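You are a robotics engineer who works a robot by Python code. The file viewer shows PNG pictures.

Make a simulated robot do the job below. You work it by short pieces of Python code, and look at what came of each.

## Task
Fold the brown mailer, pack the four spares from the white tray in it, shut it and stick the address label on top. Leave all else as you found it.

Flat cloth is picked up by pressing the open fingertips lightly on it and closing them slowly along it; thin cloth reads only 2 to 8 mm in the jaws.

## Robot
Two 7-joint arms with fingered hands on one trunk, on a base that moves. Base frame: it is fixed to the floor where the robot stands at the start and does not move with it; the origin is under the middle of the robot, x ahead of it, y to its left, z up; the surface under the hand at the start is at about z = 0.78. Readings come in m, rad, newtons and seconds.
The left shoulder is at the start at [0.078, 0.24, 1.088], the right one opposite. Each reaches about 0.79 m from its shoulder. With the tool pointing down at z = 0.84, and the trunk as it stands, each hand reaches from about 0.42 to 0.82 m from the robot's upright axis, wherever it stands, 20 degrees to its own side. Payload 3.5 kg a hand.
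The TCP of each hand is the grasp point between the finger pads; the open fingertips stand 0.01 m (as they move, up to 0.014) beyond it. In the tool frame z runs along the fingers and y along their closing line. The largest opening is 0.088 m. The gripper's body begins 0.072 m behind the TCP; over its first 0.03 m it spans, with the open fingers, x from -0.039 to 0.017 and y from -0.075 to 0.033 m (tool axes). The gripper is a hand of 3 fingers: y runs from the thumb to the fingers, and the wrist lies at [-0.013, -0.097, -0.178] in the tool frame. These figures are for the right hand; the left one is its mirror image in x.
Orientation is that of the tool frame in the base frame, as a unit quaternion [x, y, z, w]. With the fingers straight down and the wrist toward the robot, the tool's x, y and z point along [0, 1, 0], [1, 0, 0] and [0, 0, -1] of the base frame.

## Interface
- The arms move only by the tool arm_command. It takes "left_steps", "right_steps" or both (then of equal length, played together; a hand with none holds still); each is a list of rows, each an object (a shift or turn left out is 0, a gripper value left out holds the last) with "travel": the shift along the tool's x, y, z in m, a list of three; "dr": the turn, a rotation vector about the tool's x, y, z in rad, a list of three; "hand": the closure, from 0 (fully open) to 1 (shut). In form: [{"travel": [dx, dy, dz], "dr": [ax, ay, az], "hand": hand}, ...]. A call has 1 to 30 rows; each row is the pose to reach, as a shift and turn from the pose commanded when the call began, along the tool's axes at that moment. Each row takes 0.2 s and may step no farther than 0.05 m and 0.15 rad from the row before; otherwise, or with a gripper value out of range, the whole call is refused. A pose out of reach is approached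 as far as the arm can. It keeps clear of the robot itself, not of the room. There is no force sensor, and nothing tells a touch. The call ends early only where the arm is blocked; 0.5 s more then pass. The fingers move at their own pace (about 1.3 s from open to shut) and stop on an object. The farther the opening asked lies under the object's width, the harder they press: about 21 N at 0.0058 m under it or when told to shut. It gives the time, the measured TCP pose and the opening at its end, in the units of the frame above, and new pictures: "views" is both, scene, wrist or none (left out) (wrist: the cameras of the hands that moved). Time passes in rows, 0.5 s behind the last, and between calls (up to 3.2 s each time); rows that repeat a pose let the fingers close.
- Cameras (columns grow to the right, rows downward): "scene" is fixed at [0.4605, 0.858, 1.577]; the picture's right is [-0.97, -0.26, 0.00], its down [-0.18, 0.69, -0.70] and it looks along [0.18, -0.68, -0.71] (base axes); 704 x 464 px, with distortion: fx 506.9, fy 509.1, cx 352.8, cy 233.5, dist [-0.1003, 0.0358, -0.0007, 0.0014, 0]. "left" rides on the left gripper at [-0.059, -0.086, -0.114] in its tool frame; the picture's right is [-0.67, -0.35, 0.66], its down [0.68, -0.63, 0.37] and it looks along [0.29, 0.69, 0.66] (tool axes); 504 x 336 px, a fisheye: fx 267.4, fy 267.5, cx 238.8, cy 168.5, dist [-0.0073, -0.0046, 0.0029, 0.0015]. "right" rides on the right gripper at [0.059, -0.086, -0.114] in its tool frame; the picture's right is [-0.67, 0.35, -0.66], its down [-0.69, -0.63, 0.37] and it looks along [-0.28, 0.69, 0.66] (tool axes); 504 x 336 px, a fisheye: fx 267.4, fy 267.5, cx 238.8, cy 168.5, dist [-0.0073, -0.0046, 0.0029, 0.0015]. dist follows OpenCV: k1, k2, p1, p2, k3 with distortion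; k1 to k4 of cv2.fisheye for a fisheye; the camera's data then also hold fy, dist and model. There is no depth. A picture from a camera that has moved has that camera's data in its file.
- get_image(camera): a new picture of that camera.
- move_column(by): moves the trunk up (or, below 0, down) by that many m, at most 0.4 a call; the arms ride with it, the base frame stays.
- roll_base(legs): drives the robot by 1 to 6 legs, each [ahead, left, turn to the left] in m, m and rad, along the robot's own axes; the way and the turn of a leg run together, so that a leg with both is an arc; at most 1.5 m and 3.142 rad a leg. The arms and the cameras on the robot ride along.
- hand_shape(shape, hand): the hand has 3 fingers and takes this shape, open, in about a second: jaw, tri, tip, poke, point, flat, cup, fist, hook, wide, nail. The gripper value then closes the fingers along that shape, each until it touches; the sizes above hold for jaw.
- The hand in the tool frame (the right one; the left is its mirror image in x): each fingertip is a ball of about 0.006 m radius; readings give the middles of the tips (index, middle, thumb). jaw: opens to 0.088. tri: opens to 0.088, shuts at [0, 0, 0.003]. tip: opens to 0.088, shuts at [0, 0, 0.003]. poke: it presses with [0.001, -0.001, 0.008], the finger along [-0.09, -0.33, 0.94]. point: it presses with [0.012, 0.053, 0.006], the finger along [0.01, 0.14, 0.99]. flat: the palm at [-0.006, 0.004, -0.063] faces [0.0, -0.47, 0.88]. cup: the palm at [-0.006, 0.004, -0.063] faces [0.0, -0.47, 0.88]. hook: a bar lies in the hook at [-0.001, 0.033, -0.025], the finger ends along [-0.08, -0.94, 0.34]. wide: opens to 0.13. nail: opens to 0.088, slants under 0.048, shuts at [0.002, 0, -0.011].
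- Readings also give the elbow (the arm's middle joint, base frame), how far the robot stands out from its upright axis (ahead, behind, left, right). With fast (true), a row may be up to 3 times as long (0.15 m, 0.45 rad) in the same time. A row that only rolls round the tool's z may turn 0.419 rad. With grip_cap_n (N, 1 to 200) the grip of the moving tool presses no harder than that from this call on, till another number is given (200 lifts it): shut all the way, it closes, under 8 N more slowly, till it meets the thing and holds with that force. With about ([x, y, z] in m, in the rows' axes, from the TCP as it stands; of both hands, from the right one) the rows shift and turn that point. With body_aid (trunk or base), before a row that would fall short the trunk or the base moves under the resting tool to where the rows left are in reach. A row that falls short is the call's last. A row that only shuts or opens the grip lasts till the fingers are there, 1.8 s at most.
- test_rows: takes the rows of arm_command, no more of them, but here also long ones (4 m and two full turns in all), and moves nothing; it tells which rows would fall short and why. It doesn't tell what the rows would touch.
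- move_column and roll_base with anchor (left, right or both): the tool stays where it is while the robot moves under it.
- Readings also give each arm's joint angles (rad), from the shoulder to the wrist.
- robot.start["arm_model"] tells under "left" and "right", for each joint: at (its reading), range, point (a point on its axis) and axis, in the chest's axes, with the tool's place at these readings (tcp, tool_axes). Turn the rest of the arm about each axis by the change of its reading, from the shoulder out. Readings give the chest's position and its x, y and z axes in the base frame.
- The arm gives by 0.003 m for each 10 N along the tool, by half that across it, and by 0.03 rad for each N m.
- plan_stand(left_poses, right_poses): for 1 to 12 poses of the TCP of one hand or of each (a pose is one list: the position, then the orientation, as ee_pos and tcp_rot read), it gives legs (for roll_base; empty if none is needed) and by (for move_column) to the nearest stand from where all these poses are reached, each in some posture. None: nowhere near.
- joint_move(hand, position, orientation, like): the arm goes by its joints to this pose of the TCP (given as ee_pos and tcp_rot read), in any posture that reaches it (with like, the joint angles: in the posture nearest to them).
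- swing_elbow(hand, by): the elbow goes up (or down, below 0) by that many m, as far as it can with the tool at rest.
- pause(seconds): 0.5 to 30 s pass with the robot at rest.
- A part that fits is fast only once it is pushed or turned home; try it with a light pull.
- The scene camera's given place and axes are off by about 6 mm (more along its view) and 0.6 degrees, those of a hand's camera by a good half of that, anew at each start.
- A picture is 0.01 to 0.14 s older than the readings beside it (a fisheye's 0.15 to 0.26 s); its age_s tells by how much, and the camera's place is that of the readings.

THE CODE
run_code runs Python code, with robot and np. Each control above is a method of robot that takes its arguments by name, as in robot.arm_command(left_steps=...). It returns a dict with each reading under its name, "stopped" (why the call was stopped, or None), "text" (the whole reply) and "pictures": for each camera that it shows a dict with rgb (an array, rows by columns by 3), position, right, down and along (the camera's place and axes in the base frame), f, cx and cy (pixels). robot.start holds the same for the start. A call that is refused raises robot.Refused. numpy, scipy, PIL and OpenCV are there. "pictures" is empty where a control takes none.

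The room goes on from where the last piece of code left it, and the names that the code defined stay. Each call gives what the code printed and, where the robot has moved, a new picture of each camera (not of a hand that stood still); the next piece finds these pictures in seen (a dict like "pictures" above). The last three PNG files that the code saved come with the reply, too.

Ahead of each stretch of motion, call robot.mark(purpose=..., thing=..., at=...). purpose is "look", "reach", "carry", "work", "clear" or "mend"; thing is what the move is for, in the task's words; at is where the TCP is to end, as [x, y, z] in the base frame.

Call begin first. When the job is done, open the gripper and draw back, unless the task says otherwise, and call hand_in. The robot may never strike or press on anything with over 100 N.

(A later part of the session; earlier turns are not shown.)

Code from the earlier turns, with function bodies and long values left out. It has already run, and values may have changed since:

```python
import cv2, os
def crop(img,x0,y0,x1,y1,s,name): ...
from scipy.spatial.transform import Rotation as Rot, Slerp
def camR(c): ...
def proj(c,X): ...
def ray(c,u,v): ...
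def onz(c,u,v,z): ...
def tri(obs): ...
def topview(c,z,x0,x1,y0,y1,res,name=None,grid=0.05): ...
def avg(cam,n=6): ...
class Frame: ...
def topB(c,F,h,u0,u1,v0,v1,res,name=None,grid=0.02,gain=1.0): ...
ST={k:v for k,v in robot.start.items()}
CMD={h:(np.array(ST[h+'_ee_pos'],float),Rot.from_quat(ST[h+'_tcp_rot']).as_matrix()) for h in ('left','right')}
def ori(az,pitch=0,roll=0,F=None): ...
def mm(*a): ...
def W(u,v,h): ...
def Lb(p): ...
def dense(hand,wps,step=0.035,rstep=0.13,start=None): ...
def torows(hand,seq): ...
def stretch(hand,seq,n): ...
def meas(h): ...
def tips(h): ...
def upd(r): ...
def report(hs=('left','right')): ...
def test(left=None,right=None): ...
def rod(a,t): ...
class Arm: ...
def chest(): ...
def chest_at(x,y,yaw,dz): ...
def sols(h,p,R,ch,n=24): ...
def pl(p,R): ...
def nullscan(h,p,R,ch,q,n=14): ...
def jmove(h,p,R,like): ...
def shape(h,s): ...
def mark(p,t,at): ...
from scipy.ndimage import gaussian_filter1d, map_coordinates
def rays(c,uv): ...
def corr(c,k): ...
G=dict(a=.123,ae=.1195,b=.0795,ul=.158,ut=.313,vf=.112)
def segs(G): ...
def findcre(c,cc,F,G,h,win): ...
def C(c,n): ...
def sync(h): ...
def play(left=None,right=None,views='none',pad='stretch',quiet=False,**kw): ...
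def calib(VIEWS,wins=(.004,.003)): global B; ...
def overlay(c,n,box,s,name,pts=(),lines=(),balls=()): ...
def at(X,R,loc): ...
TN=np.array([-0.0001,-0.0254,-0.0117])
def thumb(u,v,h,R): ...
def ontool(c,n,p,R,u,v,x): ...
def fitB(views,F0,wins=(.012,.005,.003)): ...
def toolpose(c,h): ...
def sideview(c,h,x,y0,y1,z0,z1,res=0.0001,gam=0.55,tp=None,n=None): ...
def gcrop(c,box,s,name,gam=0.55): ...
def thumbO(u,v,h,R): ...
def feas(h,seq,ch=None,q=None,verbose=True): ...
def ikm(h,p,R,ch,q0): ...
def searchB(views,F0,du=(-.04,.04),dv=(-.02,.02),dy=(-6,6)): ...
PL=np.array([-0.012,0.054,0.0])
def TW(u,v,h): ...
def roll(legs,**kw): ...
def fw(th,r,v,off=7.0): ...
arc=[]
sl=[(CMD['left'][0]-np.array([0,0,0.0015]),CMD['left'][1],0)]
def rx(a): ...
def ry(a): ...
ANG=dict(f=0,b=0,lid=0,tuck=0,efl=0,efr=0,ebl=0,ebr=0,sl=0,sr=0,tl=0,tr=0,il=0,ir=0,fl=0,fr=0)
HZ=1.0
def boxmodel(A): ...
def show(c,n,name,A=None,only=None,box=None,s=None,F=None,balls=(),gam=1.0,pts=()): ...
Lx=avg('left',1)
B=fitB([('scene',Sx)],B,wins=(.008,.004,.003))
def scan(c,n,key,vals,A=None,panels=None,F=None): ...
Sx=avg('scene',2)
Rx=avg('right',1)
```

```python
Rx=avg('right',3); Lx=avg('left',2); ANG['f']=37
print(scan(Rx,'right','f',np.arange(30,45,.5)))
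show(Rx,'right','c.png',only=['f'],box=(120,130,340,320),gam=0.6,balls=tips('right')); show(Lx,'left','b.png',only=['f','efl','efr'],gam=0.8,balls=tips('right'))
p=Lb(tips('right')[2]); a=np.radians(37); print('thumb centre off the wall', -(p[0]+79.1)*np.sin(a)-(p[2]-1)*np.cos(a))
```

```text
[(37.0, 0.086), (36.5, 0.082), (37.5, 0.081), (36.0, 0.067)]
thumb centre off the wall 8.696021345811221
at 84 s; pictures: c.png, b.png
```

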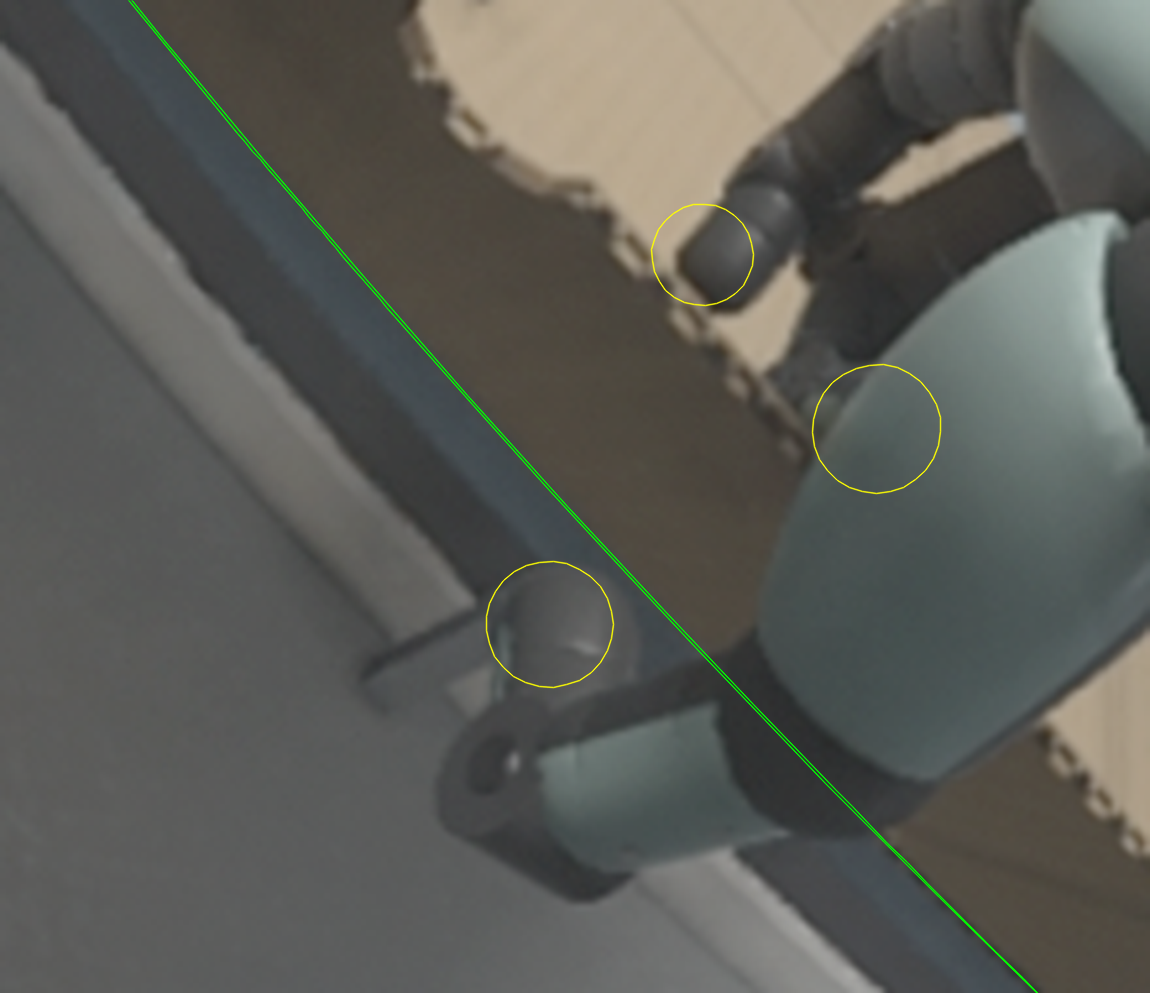

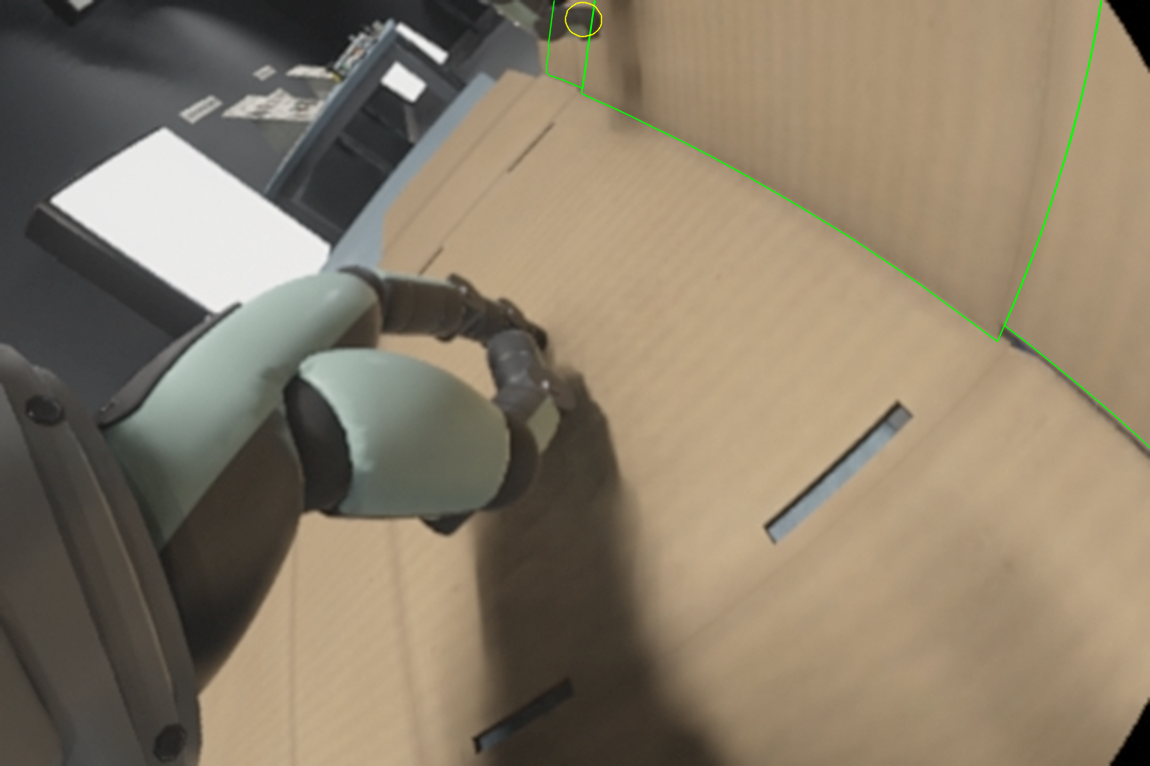

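```python
def angfrom(c,n,key,panel,pix,A=None,vals=np.arange(-10,181,.5),F=None,edges=None):
    A=dict(A or ANG); F=F or B; cc=C(c,n); e=[]
    for a in vals:
        A[key]=a; P=boxmodel(A)[panel][0]; prs=list(zip(P[:-1],P[1:]))
        if edges: prs=[prs[i] for i in edges]
        uv=proj(cc,F.w(np.concatenate([np.linspace(p,q,150) for p,q in prs])/1000))
        e.append(np.mean([np.linalg.norm(uv-p,axis=1).min() for p in pix]))
    i=int(np.argmin(e)); return float(vals[i]),round(float(e[i]),2)
z=1000/190
print(angfrom(Rx,'right','f','f',[(120+650/z,130+280/z),(120+780/z,130+420/z),(120+1100/z,130+800/z)],edges=[1,4]))
ANG['f']=50
show(Rx,'right','c.png',only=['f'],gam=0.6); show(Sx,'scene','a.png')
```

```text
(51.0, 0.74)
at 84 s; pictures: c.png, a.png
```

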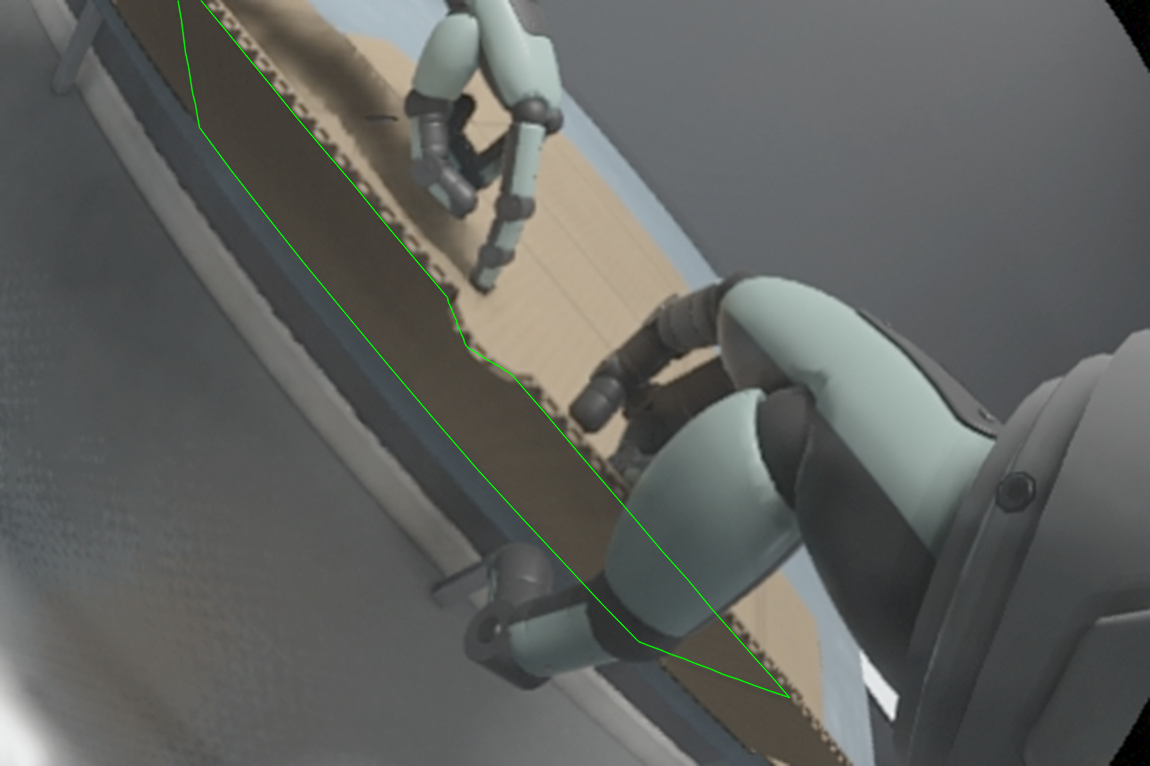

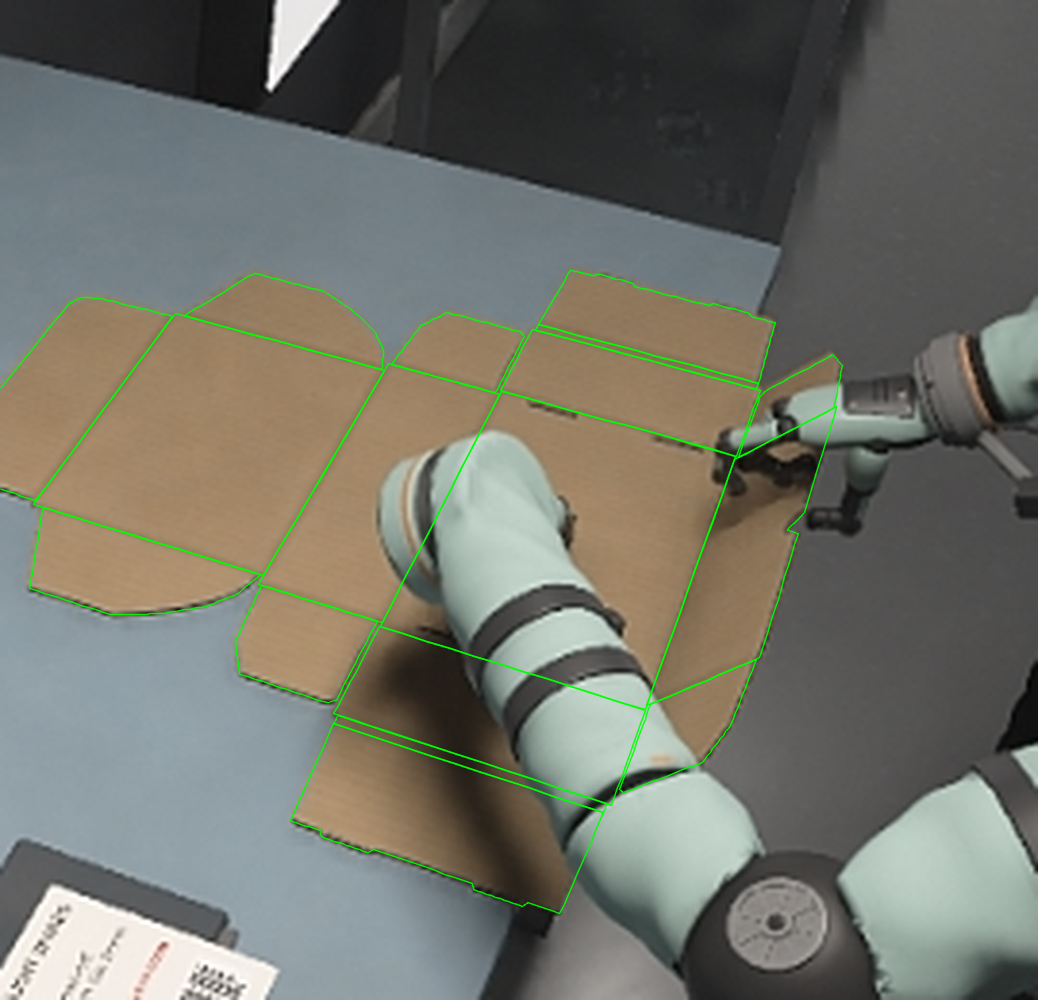

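```python
Rl=ori(-90,8)
mark('reach','base panel of the brown mailer',at(W(38,18,2),Rl,PL))
sl=dense('left',[(at(W(8,18,13),Rl,PL),Rl,0,0.02),(at(W(36,18,13),Rl,PL),Rl,0,0.03),(at(W(38,18,2),Rl,PL),Rl,0,0.006)])
arc=[(at(fw(th,68,-47),ori(10,pt),TN),ori(10,pt),0.55) for th,pt in[(55,14),(70,12),(85,10),(100,10),(115,10),(128,10),(140,10),(150,10),(160,10)]]
sr=[(CMD['right'][0],CMD['right'][1],0.55)]*(len(sl)-1)+arc
test(left=sl,right=sr)
mark('work','front wall of the brown mailer',arc[-1][0])
r=play(left=sl,right=sr,pad='hold'); print(ST['right_fingertips'])
Sx=avg('scene',1); Rx=avg('right',1); Lx=avg('left',1); ANG['f']=160
show(Rx,'right','c.png',only=['f'],gam=0.8); show(Lx,'left','b.png',only=['f','efl','base'],gam=0.8)
```

```text
left_steps every row is in reach
left fingertips at the last pose, as now bent (base frame): [[0.458, -0.072, 0.782], [0.487, -0.011, 0.823], [0.459, -0.042, 0.801]]
right_steps every row is in reach
right fingertips at the last pose, as now bent (base frame): [[0.441, -0.126, 0.818], [0.408, -0.134, 0.841], [0.39, -0.127, 0.81]]
EXTRA ["left joints allow a turn about the tool's z of: [3.491, -2.793]", "right joints allow a turn about the tool's z of: [0.873, -5.236]"]
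left tcpB [50.6 71.2 -1.2] meas-cmd(B,mm) [ 0.6 -0.3  4.3] rot err deg [-0.6 -0.1  0.4] gap 0.0807 tipsB [[39.8, 18.9, 6.8], [58.3, 84.4, 46.3], [35.9, 48.2, 25.7]]
right tcpB [  5.  -41.7  35.6] meas-cmd(B,mm) [-4.   0.5 11.9] rot err deg [-0.1  0.3  0. ] gap 0.0398 tipsB [[29.0, -36.0, 50.2], [-4.2, -50.5, 73.8], [-22.2, -43.8, 43.7]]
[[0.0014, 0.0267, -0.0102], [-0.0071, -0.004, -0.0394], [0.0026, -0.0254, -0.0126]]
at 87 s; pictures: scene, right, left, c.png, b.png
```

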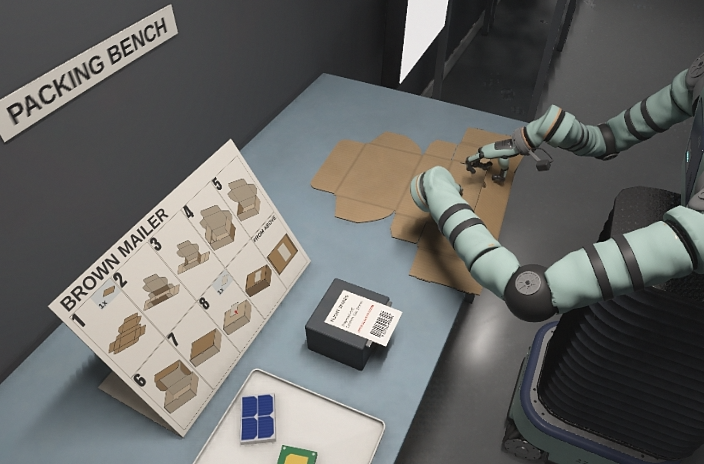

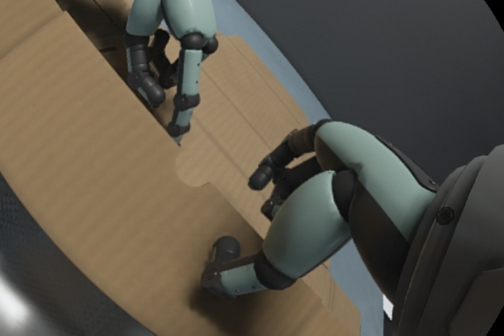

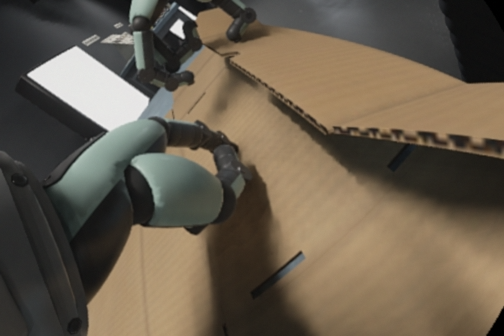

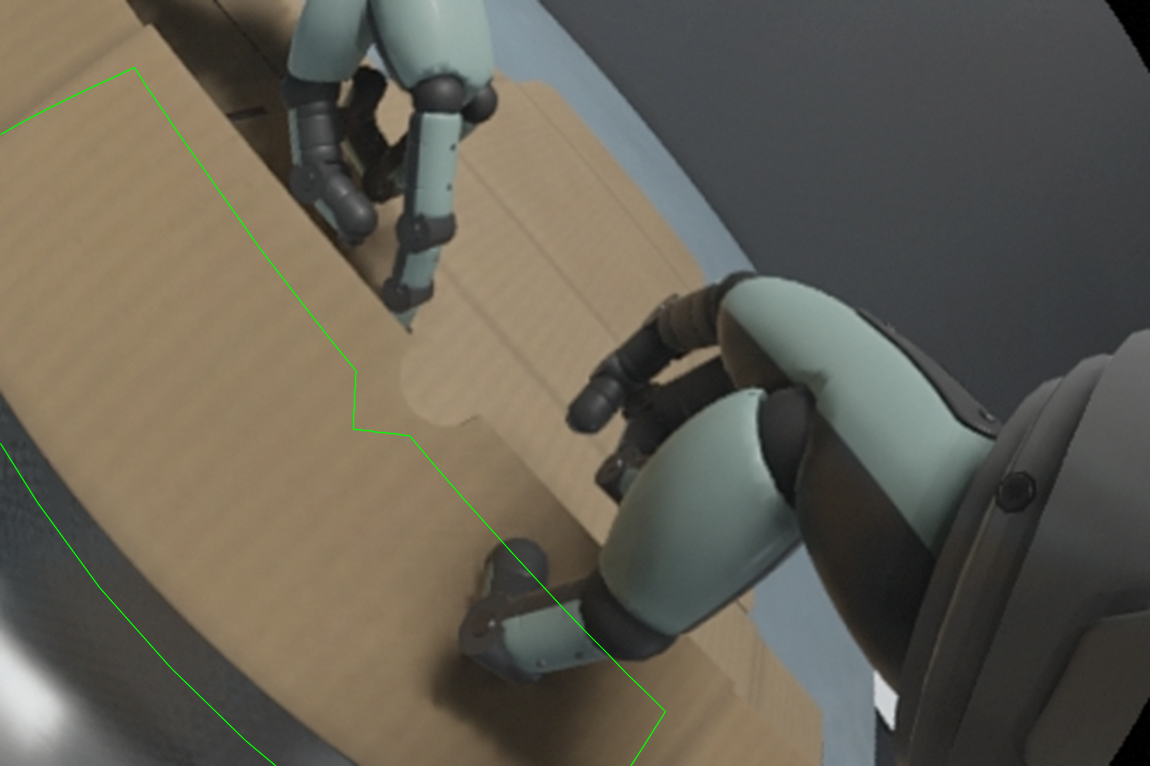

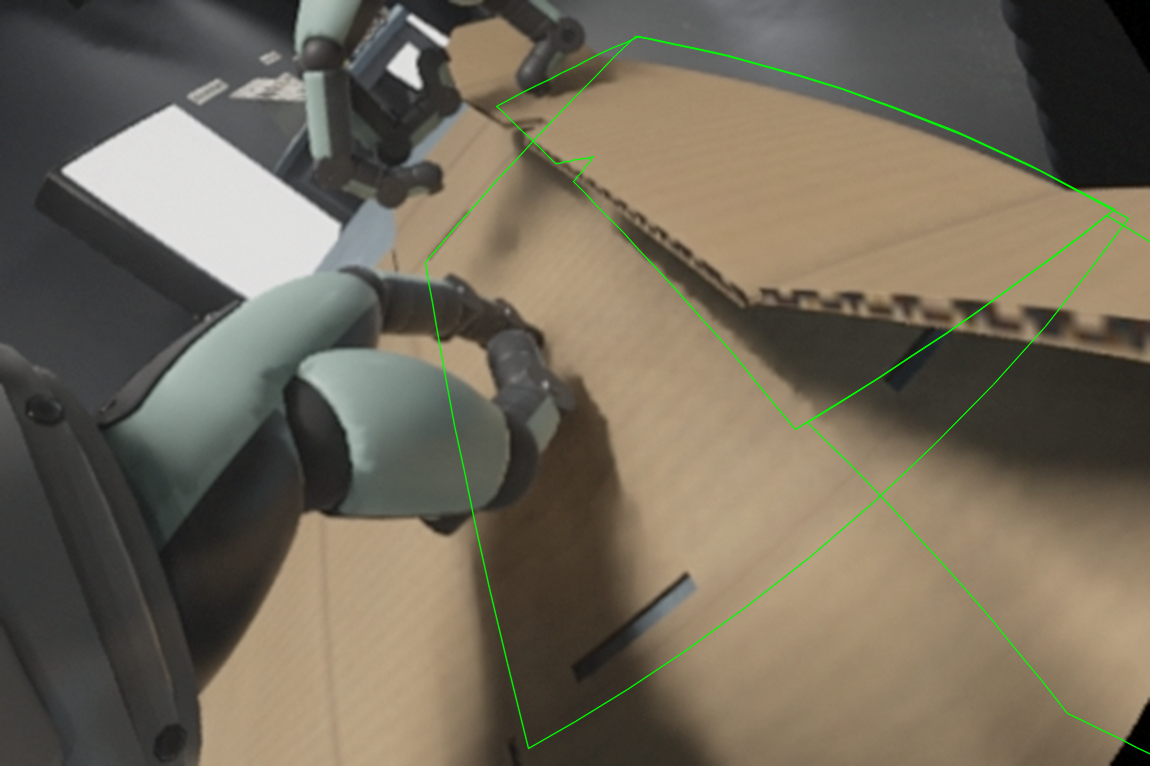

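```python
G0=dict(G)
Bx=searchB([('scene',Sx)],B,du=(-.01,.025),dv=(-.015,.015),dy=(-2,9))
B=Bx
print(angfrom(Lx,'left','f','f',[(640/2.282,222/2.282),(740/2.282,298/2.282)],edges=[1,4],vals=np.arange(110,170,.5)),angfrom(Rx,'right','f','f',[(300/2.282,205/2.282),(560/2.282,500/2.282)],edges=[1,4],vals=np.arange(110,170,.5)))
v0=Lb(tips('right')[2])[1]; print(Lb(tips('right')))
back=[(at(fw(th,70,v0),ori(6,pt),TN),ori(6,pt),0.55) for th,pt in[(140,10),(128,10),(115,10),(102,10),(90,10),(78,10),(68,10)]]
mark('clear','front wall of the brown mailer',back[-1][0])
r=play(right=back)
Sx=avg('scene',2); Rx=avg('right',2); Lx=avg('left',1); B=fitB([('scene',Sx)],B,wins=(.005,.003))
print(scan(Rx,'right','f',np.arange(55,110,1.)),scan(Sx,'scene','f',np.arange(55,110,1.)))
ANG['f']=75; show(Rx,'right','c.png',only=['f'],gam=0.8); show(Sx,'scene','a.png')
```

```text
fit 59 [ 0.4264 -0.0892  0.7792] -6.22 med 0.22 shift in old [0.0315 1.4391 0.    ]
(143.5, 0.74) (142.5, 0.42)
[[ 14.9 -33.5  50.2]
 [-19.1 -45.8  73.8]
 [-36.7 -38.   43.7]]
EXTRA ["right joints allow a turn about the tool's z of: [0.524, -5.76]"]
right tcpB [-84.7 -36.6  57.5] meas-cmd(B,mm) [ 0.2 -1.5  1.3] rot err deg [ 0.2 -0.  -0.2] gap 0.0397 tipsB [[-60.5, -32.7, 72.2], [-94.8, -44.9, 95.6], [-112.3, -37.9, 63.3]]
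fit 80 [ 0.4278 -0.0897  0.7792] -5.58 med 0.3 shift in old [ 1.4212 -0.2922  0.    ]
[(73.0, 0.075), (75.0, 0.075), (74.0, 0.074), (76.0, 0.051)] [(94.0, 0.111), (93.0, 0.109), (92.0, 0.108), (95.0, 0.1)]
at 89 s; pictures: scene, right, left, c.png, a.png
```

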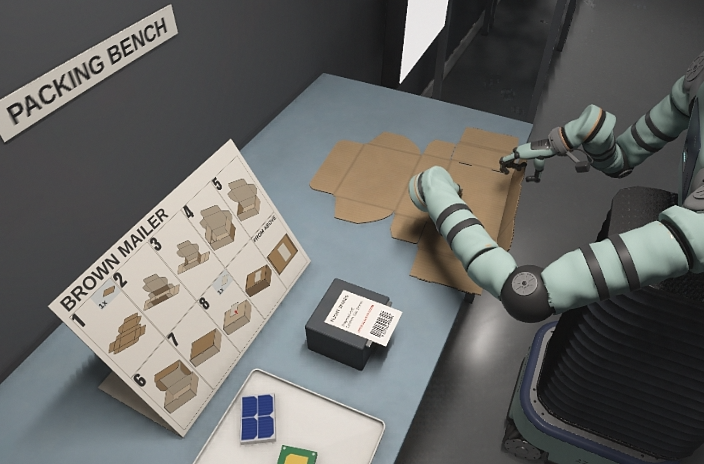

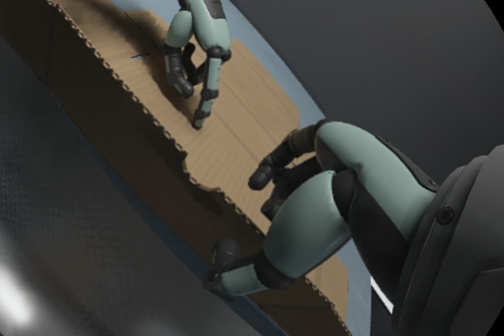

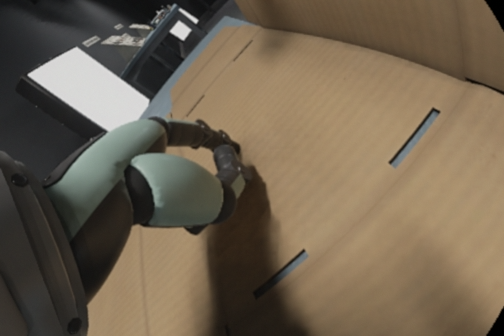

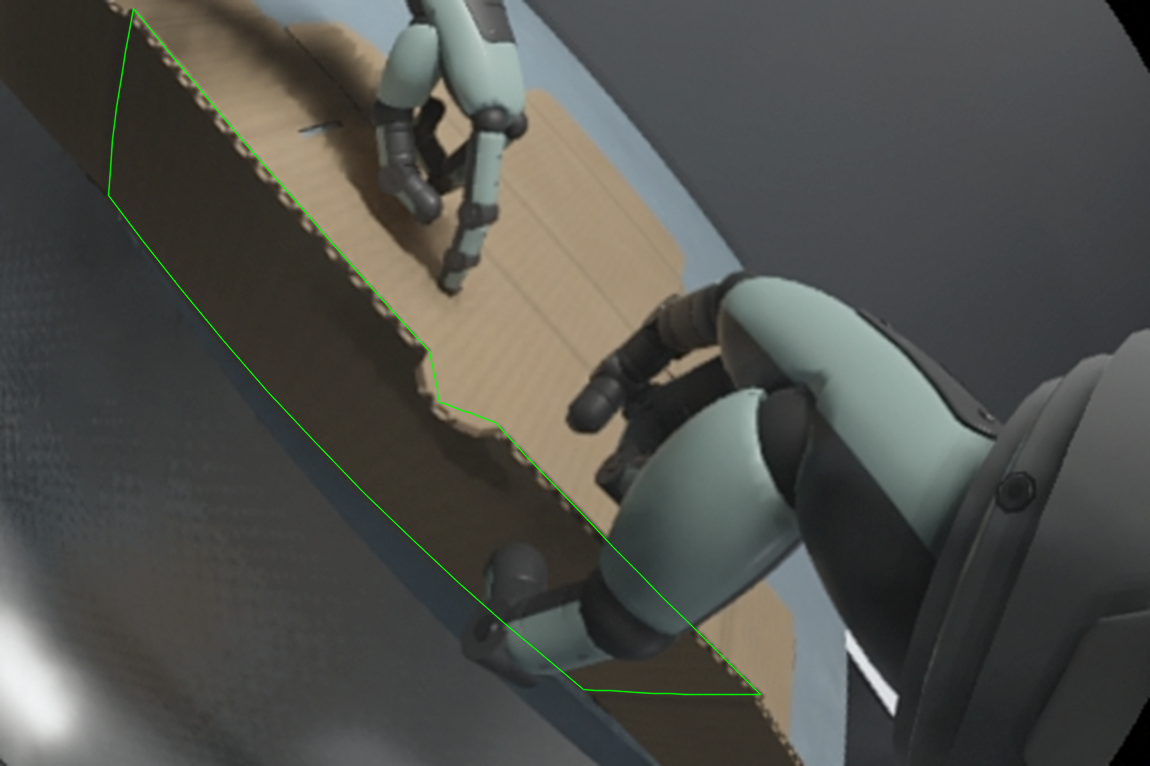

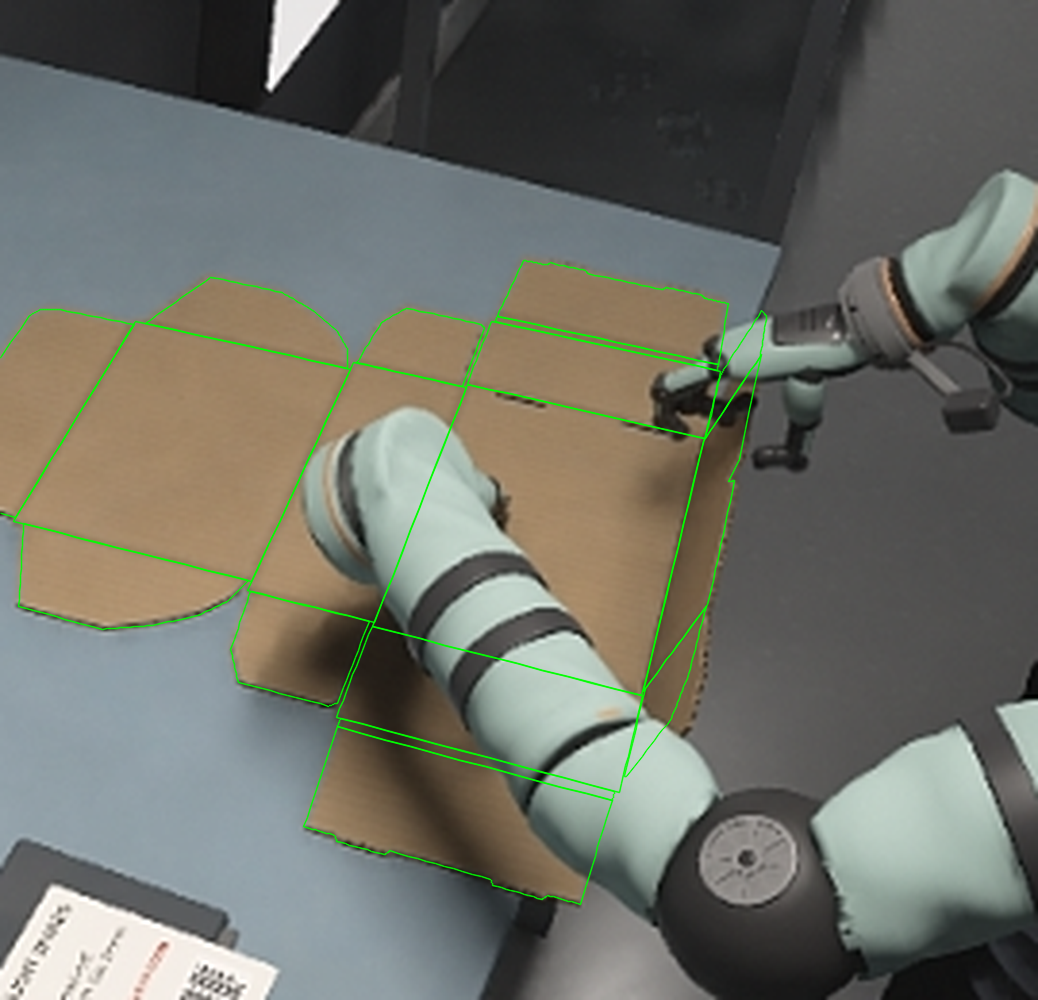

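```python
ANG['f']=74
def earpt(wall,sg,thw,phi,s,r,off=7.5):
    """wall -1 front, +1 back; sg +1 left, -1 right"""
    a=np.radians(thw); p=np.radians(phi); d=np.array([wall*np.cos(a),0,np.sin(a)]); n=np.array([-wall*np.sin(a),0,np.cos(a)]); vv=np.array([0,sg,0.])
    return W(*(np.array([wall*79.1,sg*120,1])+r*d+s*(np.cos(p)*vv+np.sin(p)*n)+off*(-np.cos(p)*n+np.sin(p)*vv)))
def earw(phi,t0=74,c=0.15): return t0+c*phi*np.cos(np.radians(phi))
for a0 in(0,10,25):
  for pt in(6,14):
    R0_=ori(a0,pt)
    sr=dense('right',[(at(earpt(-1,-1,74,0,55,55,13),R0_,TN),R0_,None,0.04)])
    for phi in(8,20,33,46,59,72,85,98,111,122,132,141):
        R=ori(a0+(100-a0)*phi/141,pt); sr+=dense('right',[(at(earpt(-1,-1,earw(phi),phi,55,53),R,TN),R,None)],start=sr[-1][:2],rstep=0.148)
    print(a0,pt,len(sr),end=''); feas('right',sr)
```

```text
0 6 24  err 0.0 mm margin (np.float64(0.09), np.int64(4)) q [ 0.98  0.82 -0.74  1.88  2.11 -1.49 -0.39] elbow [ 0.16 -0.45  0.95]
0 14 24  err 0.0 mm margin (np.float64(0.05), np.int64(4)) q [ 0.87  0.79 -0.62  1.85  2.18 -1.51 -0.49] elbow [ 0.14 -0.44  0.93]
10 6 16  err 0.0 mm margin (np.float64(0.09), np.int64(4)) q [ 0.96  0.81 -0.72  1.88  2.1  -1.52 -0.38] elbow [ 0.16 -0.44  0.95]
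10 14 16  err 0.0 mm margin (np.float64(0.06), np.int64(4)) q [ 0.88  0.79 -0.63  1.85  2.18 -1.5  -0.49] elbow [ 0.14 -0.44  0.93]
25 6 16  err 0.0 mm margin (np.float64(0.1), np.int64(4)) q [ 0.96  0.81 -0.72  1.88  2.1  -1.52 -0.38] elbow [ 0.16 -0.44  0.95]
25 14 16  err 0.0 mm margin (np.float64(0.07), np.int64(4)) q [ 0.87  0.78 -0.62  1.85  2.18 -1.51 -0.49] elbow [ 0.14 -0.44  0.93]
at 89 s; pictures: none, as the robot has not moved
```

```python
a0,pt=20,12; R0_=ori(a0,pt)
s1=dense('right',[(at(earpt(-1,-1,74,0,55,56,14),R0_,TN),R0_,None,0.04)])
s2=[]
for phi in(8,20,33,46,59,72,85,98,111,122,132,141):
    R=ori(a0+(100-a0)*phi/141,pt); s2+=dense('right',[(at(earpt(-1,-1,earw(phi),phi,55,53),R,TN),R,None)],start=(s1+s2)[-1][:2],rstep=0.148)
test(right=s1+s2)
mark('work','front right ear of the brown mailer',s2[-1][0])
r=play(right=s1+s2)
Sx=avg('scene',1); Rx=avg('right',1); Lx=avg('left',1)
A=dict(ANG,f=earw(141),efr=141)
show(Rx,'right','c.png',A,only=['f','efr','base'],gam=0.8); show(Lx,'left','b.png',A,only=['f','efr','base'],gam=0.8); show(Sx,'scene','a.png',A)
```

```text
right_steps every row is in reach
right fingertips at the last pose, as now bent (base frame): [[0.342, -0.114, 0.856], [0.353, -0.148, 0.878], [0.346, -0.165, 0.846]]
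EXTRA ["right joints allow a turn about the tool's z of: [2.269, -3.84]"]
right tcpB [-76.7 -56.5  60.6] meas-cmd(B,mm) [ 1.5 -1.4 -0.7] rot err deg [-0.  -0.1  0.1] gap 0.0407 tipsB [[-82.4, -33.2, 76.1], [-67.7, -67.2, 98.3], [-74.7, -84.4, 66.6]]
at 93 s; pictures: scene, right, c.png, b.png, a.png
```

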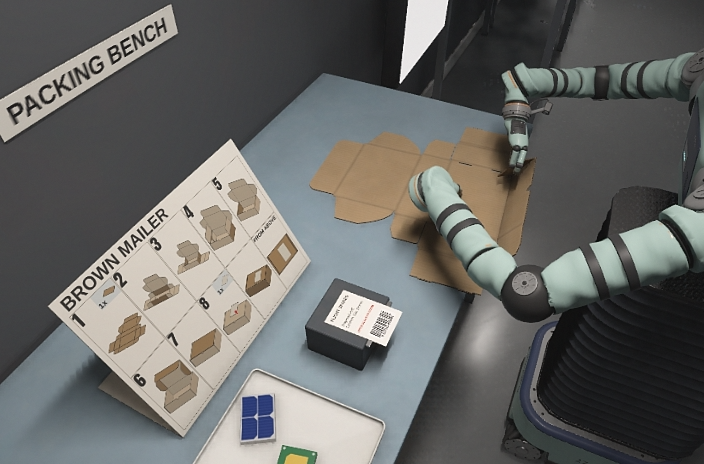

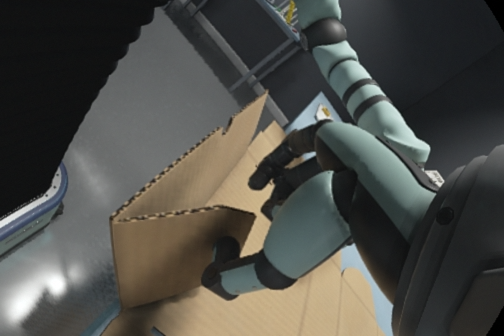

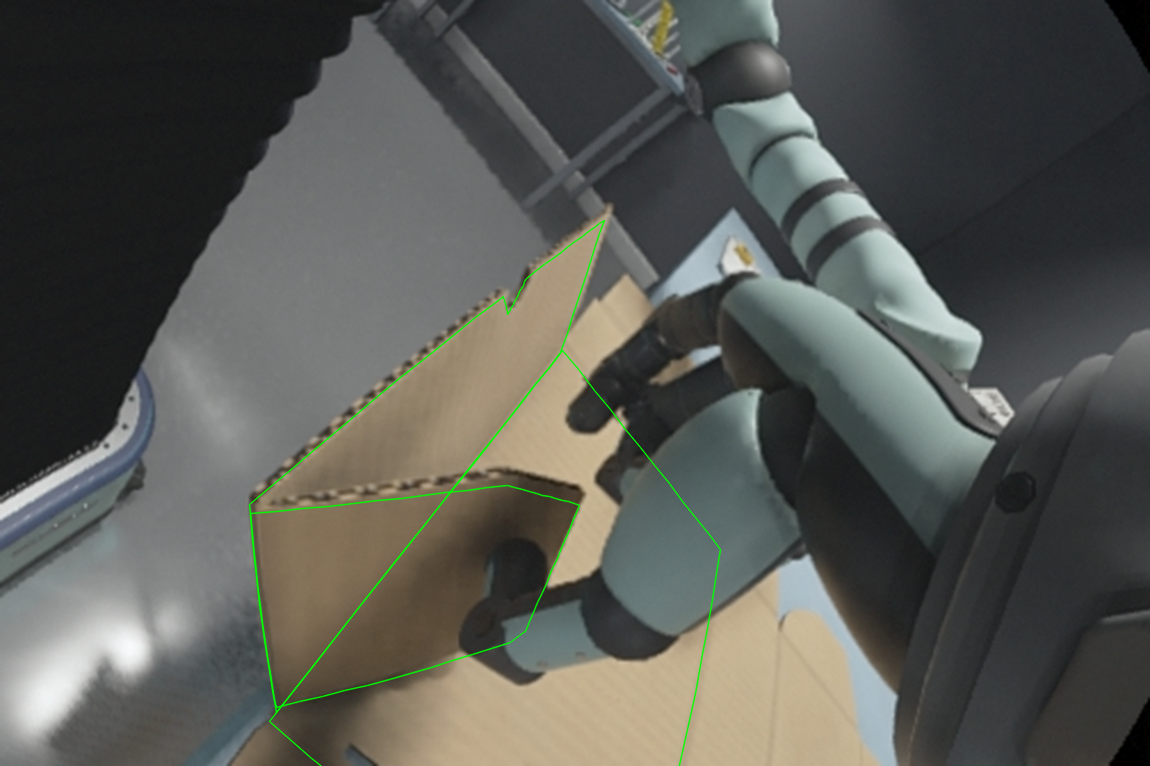

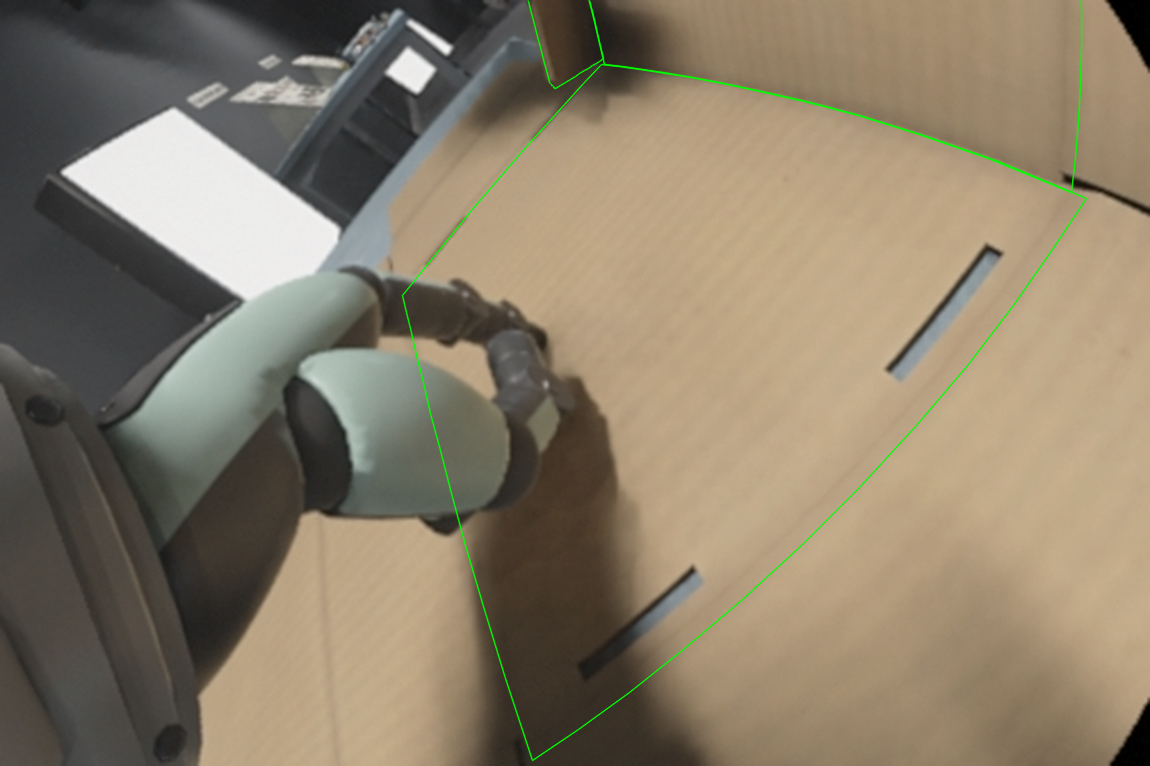

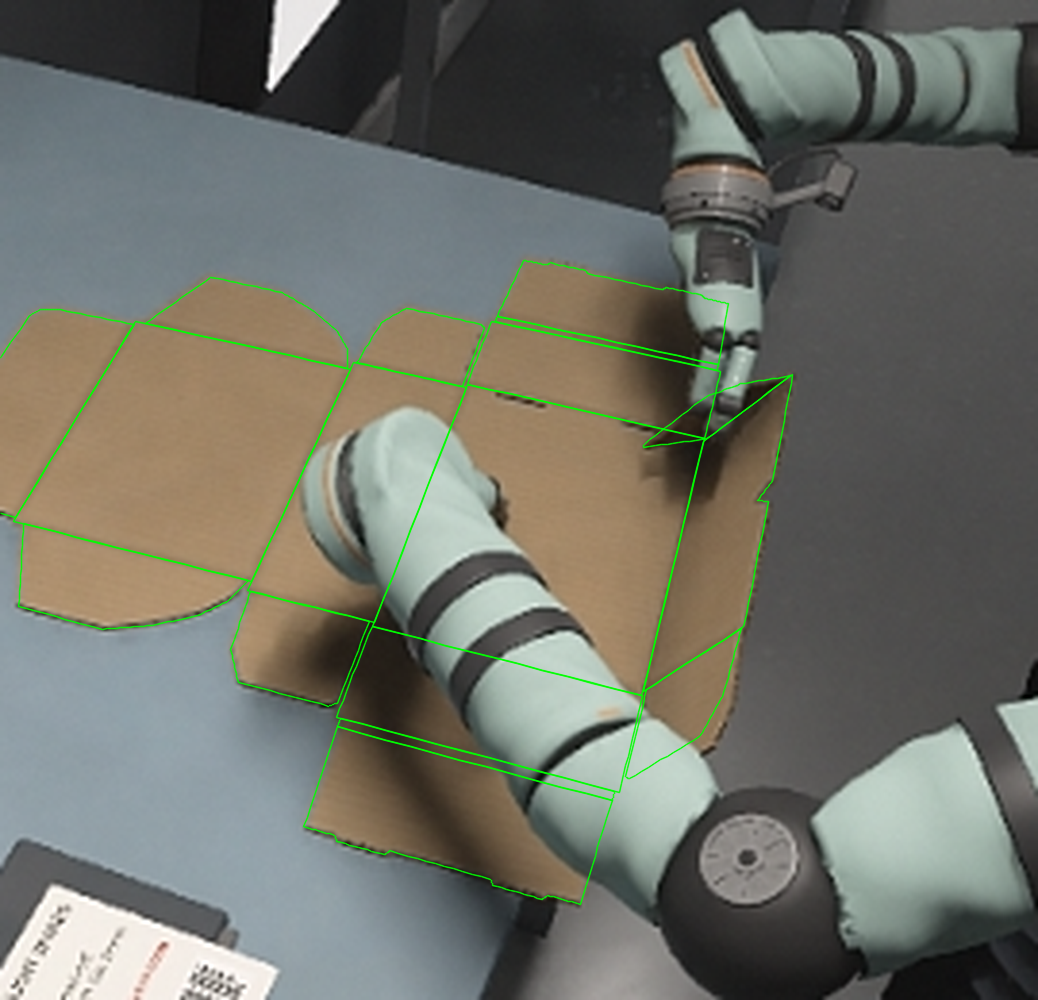

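```python
wp=[]
for phi,r_,off,az in[(122,54,7.5,98),(102,57,7.5,96),(82,60,7.5,94),(68,66,10,92),(62,92,14,90)]:
    R=ori(az,12); wp.append((at(earpt(-1,-1,min(74,earw(phi)),phi,55,r_,off),R,TN),R,None))
wp.append((W(120,-290,70),ori(90,12),0.3,0.04))
s=dense('right',wp); feas('right',s); test(right=s)
mark('clear','front right ear of the brown mailer',s[-1][0])
r=play(right=s)
shape('right','flat')
Sx=avg('scene',3); Rx=avg('right',2); Lx=avg('left',2); B=fitB([('scene',Sx)],B,wins=(.005,.003))
ANG.update(f=74,efr=73)
show(Rx,'right','c.png',gam=0.8); show(Lx,'left','b.png',only=['f','efr','base'],gam=0.8); show(Sx,'scene','a.png',box=(400,60,560,220))
```

```text
err 25.6 mm margin (np.float64(0.4), np.int64(4)) q [ 1.32  0.51  0.56  0.43  1.58 -2.42 -0.9 ] elbow [ 0.24 -0.38  1.01]
right_steps right hand would fall short: row 12 (row 12: the arm is stretched; short by 0.019 m and 0.0 rad; the last pose is in reach with the trunk moved by -0.15 m; with body_aid the robot looks for a place from which the rows are in reach)
right fingertips at the last pose, as now bent (base frame): [[0.521, -0.367, 0.865], [0.525, -0.402, 0.887], [0.515, -0.418, 0.856]]
EXTRA ['right hand out of reach, approached as far as the arm can: row 12 (row 12: the arm is stretched; short by 0.016 m and 0.0 rad)', "right joints allow a turn about the tool's z of: [0.0, 0.0]"]
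STOPPED None
left tcpB [44.2 70.8 -0.9] meas-cmd(B,mm) [ 2.  -1.4  4.6] rot err deg [-0.9  0.1  0. ] gap 0.0001 tipsB [[29.8, 19.6, 6.9], [53.2, 83.6, 46.5], [27.8, 49.3, 26.1]]
right tcpB [ 108.  -282.3   71.8] meas-cmd(B,mm) [-12.    7.7   1.8] rot err deg [ 0.3 -0.2 -0.2] gap 0.0613 tipsB [[108.0, -248.1, 81.9], [114.9, -294.6, 109.5], [107.7, -320.8, 67.6]]
Traceback (most recent call last):
  File "code51", line 8, in <module>
    r=play(right=s)
  File "code13", line 20, in play
    print('STOPPED',r['stopped']); report(); raise RuntimeError('stopped')
                                             ^^^^^^^^^^^^^^^^^^^^^^^^^^^^^
RuntimeError: stopped
at 96 s; pictures: scene, right
```

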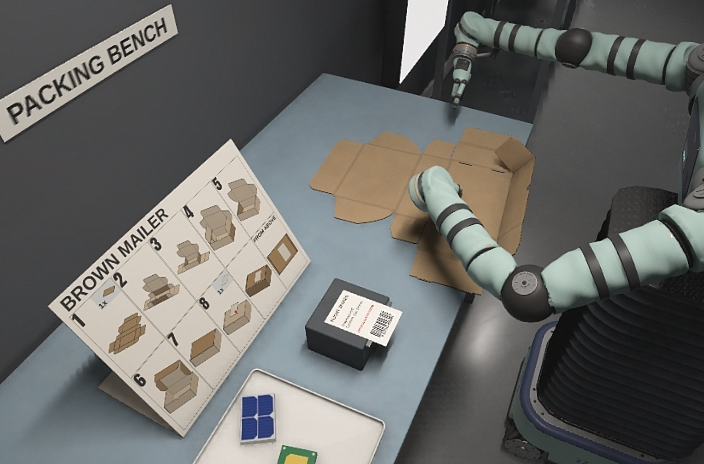

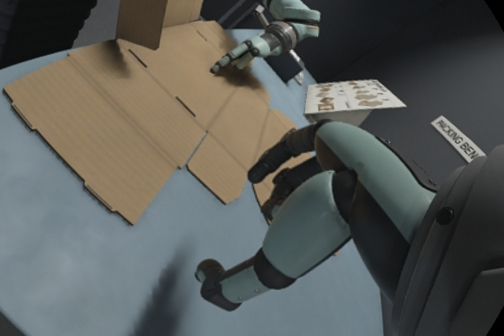

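```python
sync('right')
def ok(left=None,right=None):
    good=True
    for h,s in(('left',left),('right',right)):
        if s:
            if len(s)>30: s=[s[int(round(i))] for i in np.linspace(0,len(s)-1,30)]
            t=robot.test_rows(**{h+'_steps':torows(h,s)})['text'].split('\n')[0]
            if 'every row' not in t: print(h,t); good=False
    return good
def go(left=None,right=None,**kw):
    if not ok(left,right): raise RuntimeError('not in reach, nothing moved')
    return play(left=left,right=right,**kw)
Sx=avg('scene',3); Rx=avg('right',2); Lx=avg('left',2); B=fitB([('scene',Sx)],B,wins=(.005,.003))
mark('reach','back wall of the brown mailer',CMD['right'][0])
shape('right','flat')
def fitang(views,keys,panels,A=None,F=None,span=12,step=1.,rounds=2):
    A=dict(A or ANG); F=F or B; pre=[]
    for n,c in views:
        g=cv2.GaussianBlur(np.log(c['rgb'].astype(np.float32)+8),(0,0),0.9)
        pre.append((C(c,n),cv2.Sobel(g,cv2.CV_32F,1,0)/8,cv2.Sobel(g,cv2.CV_32F,0,1)/8))
    def sc(A):
        M=boxmodel(A); Q=np.concatenate([np.linspace(p,q,max(3,int(np.linalg.norm(p-q)/3))) for k in panels for p,q in zip(M[k][0][:-1],M[k][0][1:])]); tot=0
        for cc,gx,gy in pre:
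            uv=proj(cc,F.w(Q/1000)); t=np.gradient(uv,axis=0); t/=np.linalg.norm(t,axis=1)[:,None]+1e-9
            e=np.sqrt(sum((map_coordinates(gx[...,i],[uv[:,1],uv[:,0]],order=1)*t[:,1]-map_coordinates(gy[...,i],[uv[:,1],uv[:,0]],order=1)*t[:,0])**2 for i in range(3)))
            tot+=np.minimum(e,0.1).mean()
        return tot
    import itertools
    best=max(((sc({**A,**{k:A[k]+d for k,d in zip(keys,ds)}}),ds) for ds in itertools.product(np.arange(-span,span+.1,step),repeat=len(keys))))
    o={k:float(A[k]+d) for k,d in zip(keys,best[1])}; print('fitang',o,round(float(best[0]),3)); return o
ANG.update(f=72,efr=70); ANG.update(fitang([('scene',Sx),('right',Rx),('left',Lx)],['f','efr'],['f','efr'],span=14))
show(Rx,'right','c.png',gam=0.8); show(Lx,'left','b.png',only=['f','efr','base'],gam=0.8); show(Sx,'scene','a.png',box=(420,100,560,270))
```

```text
fit 79 [ 0.4277 -0.0898  0.7792] -5.55 med 0.26 shift in old [-0.0271 -0.0956  0.    ]
right flat [[0.01, 0.0794, -0.0199], [-0.009, 0.0858, -0.0133], [0.043, 0.0417, -0.039]] 0.0805 None
fitang {'f': 59.0, 'efr': 72.0} 0.139
at 97 s; pictures: scene, right, left, c.png, b.png, a.png
```

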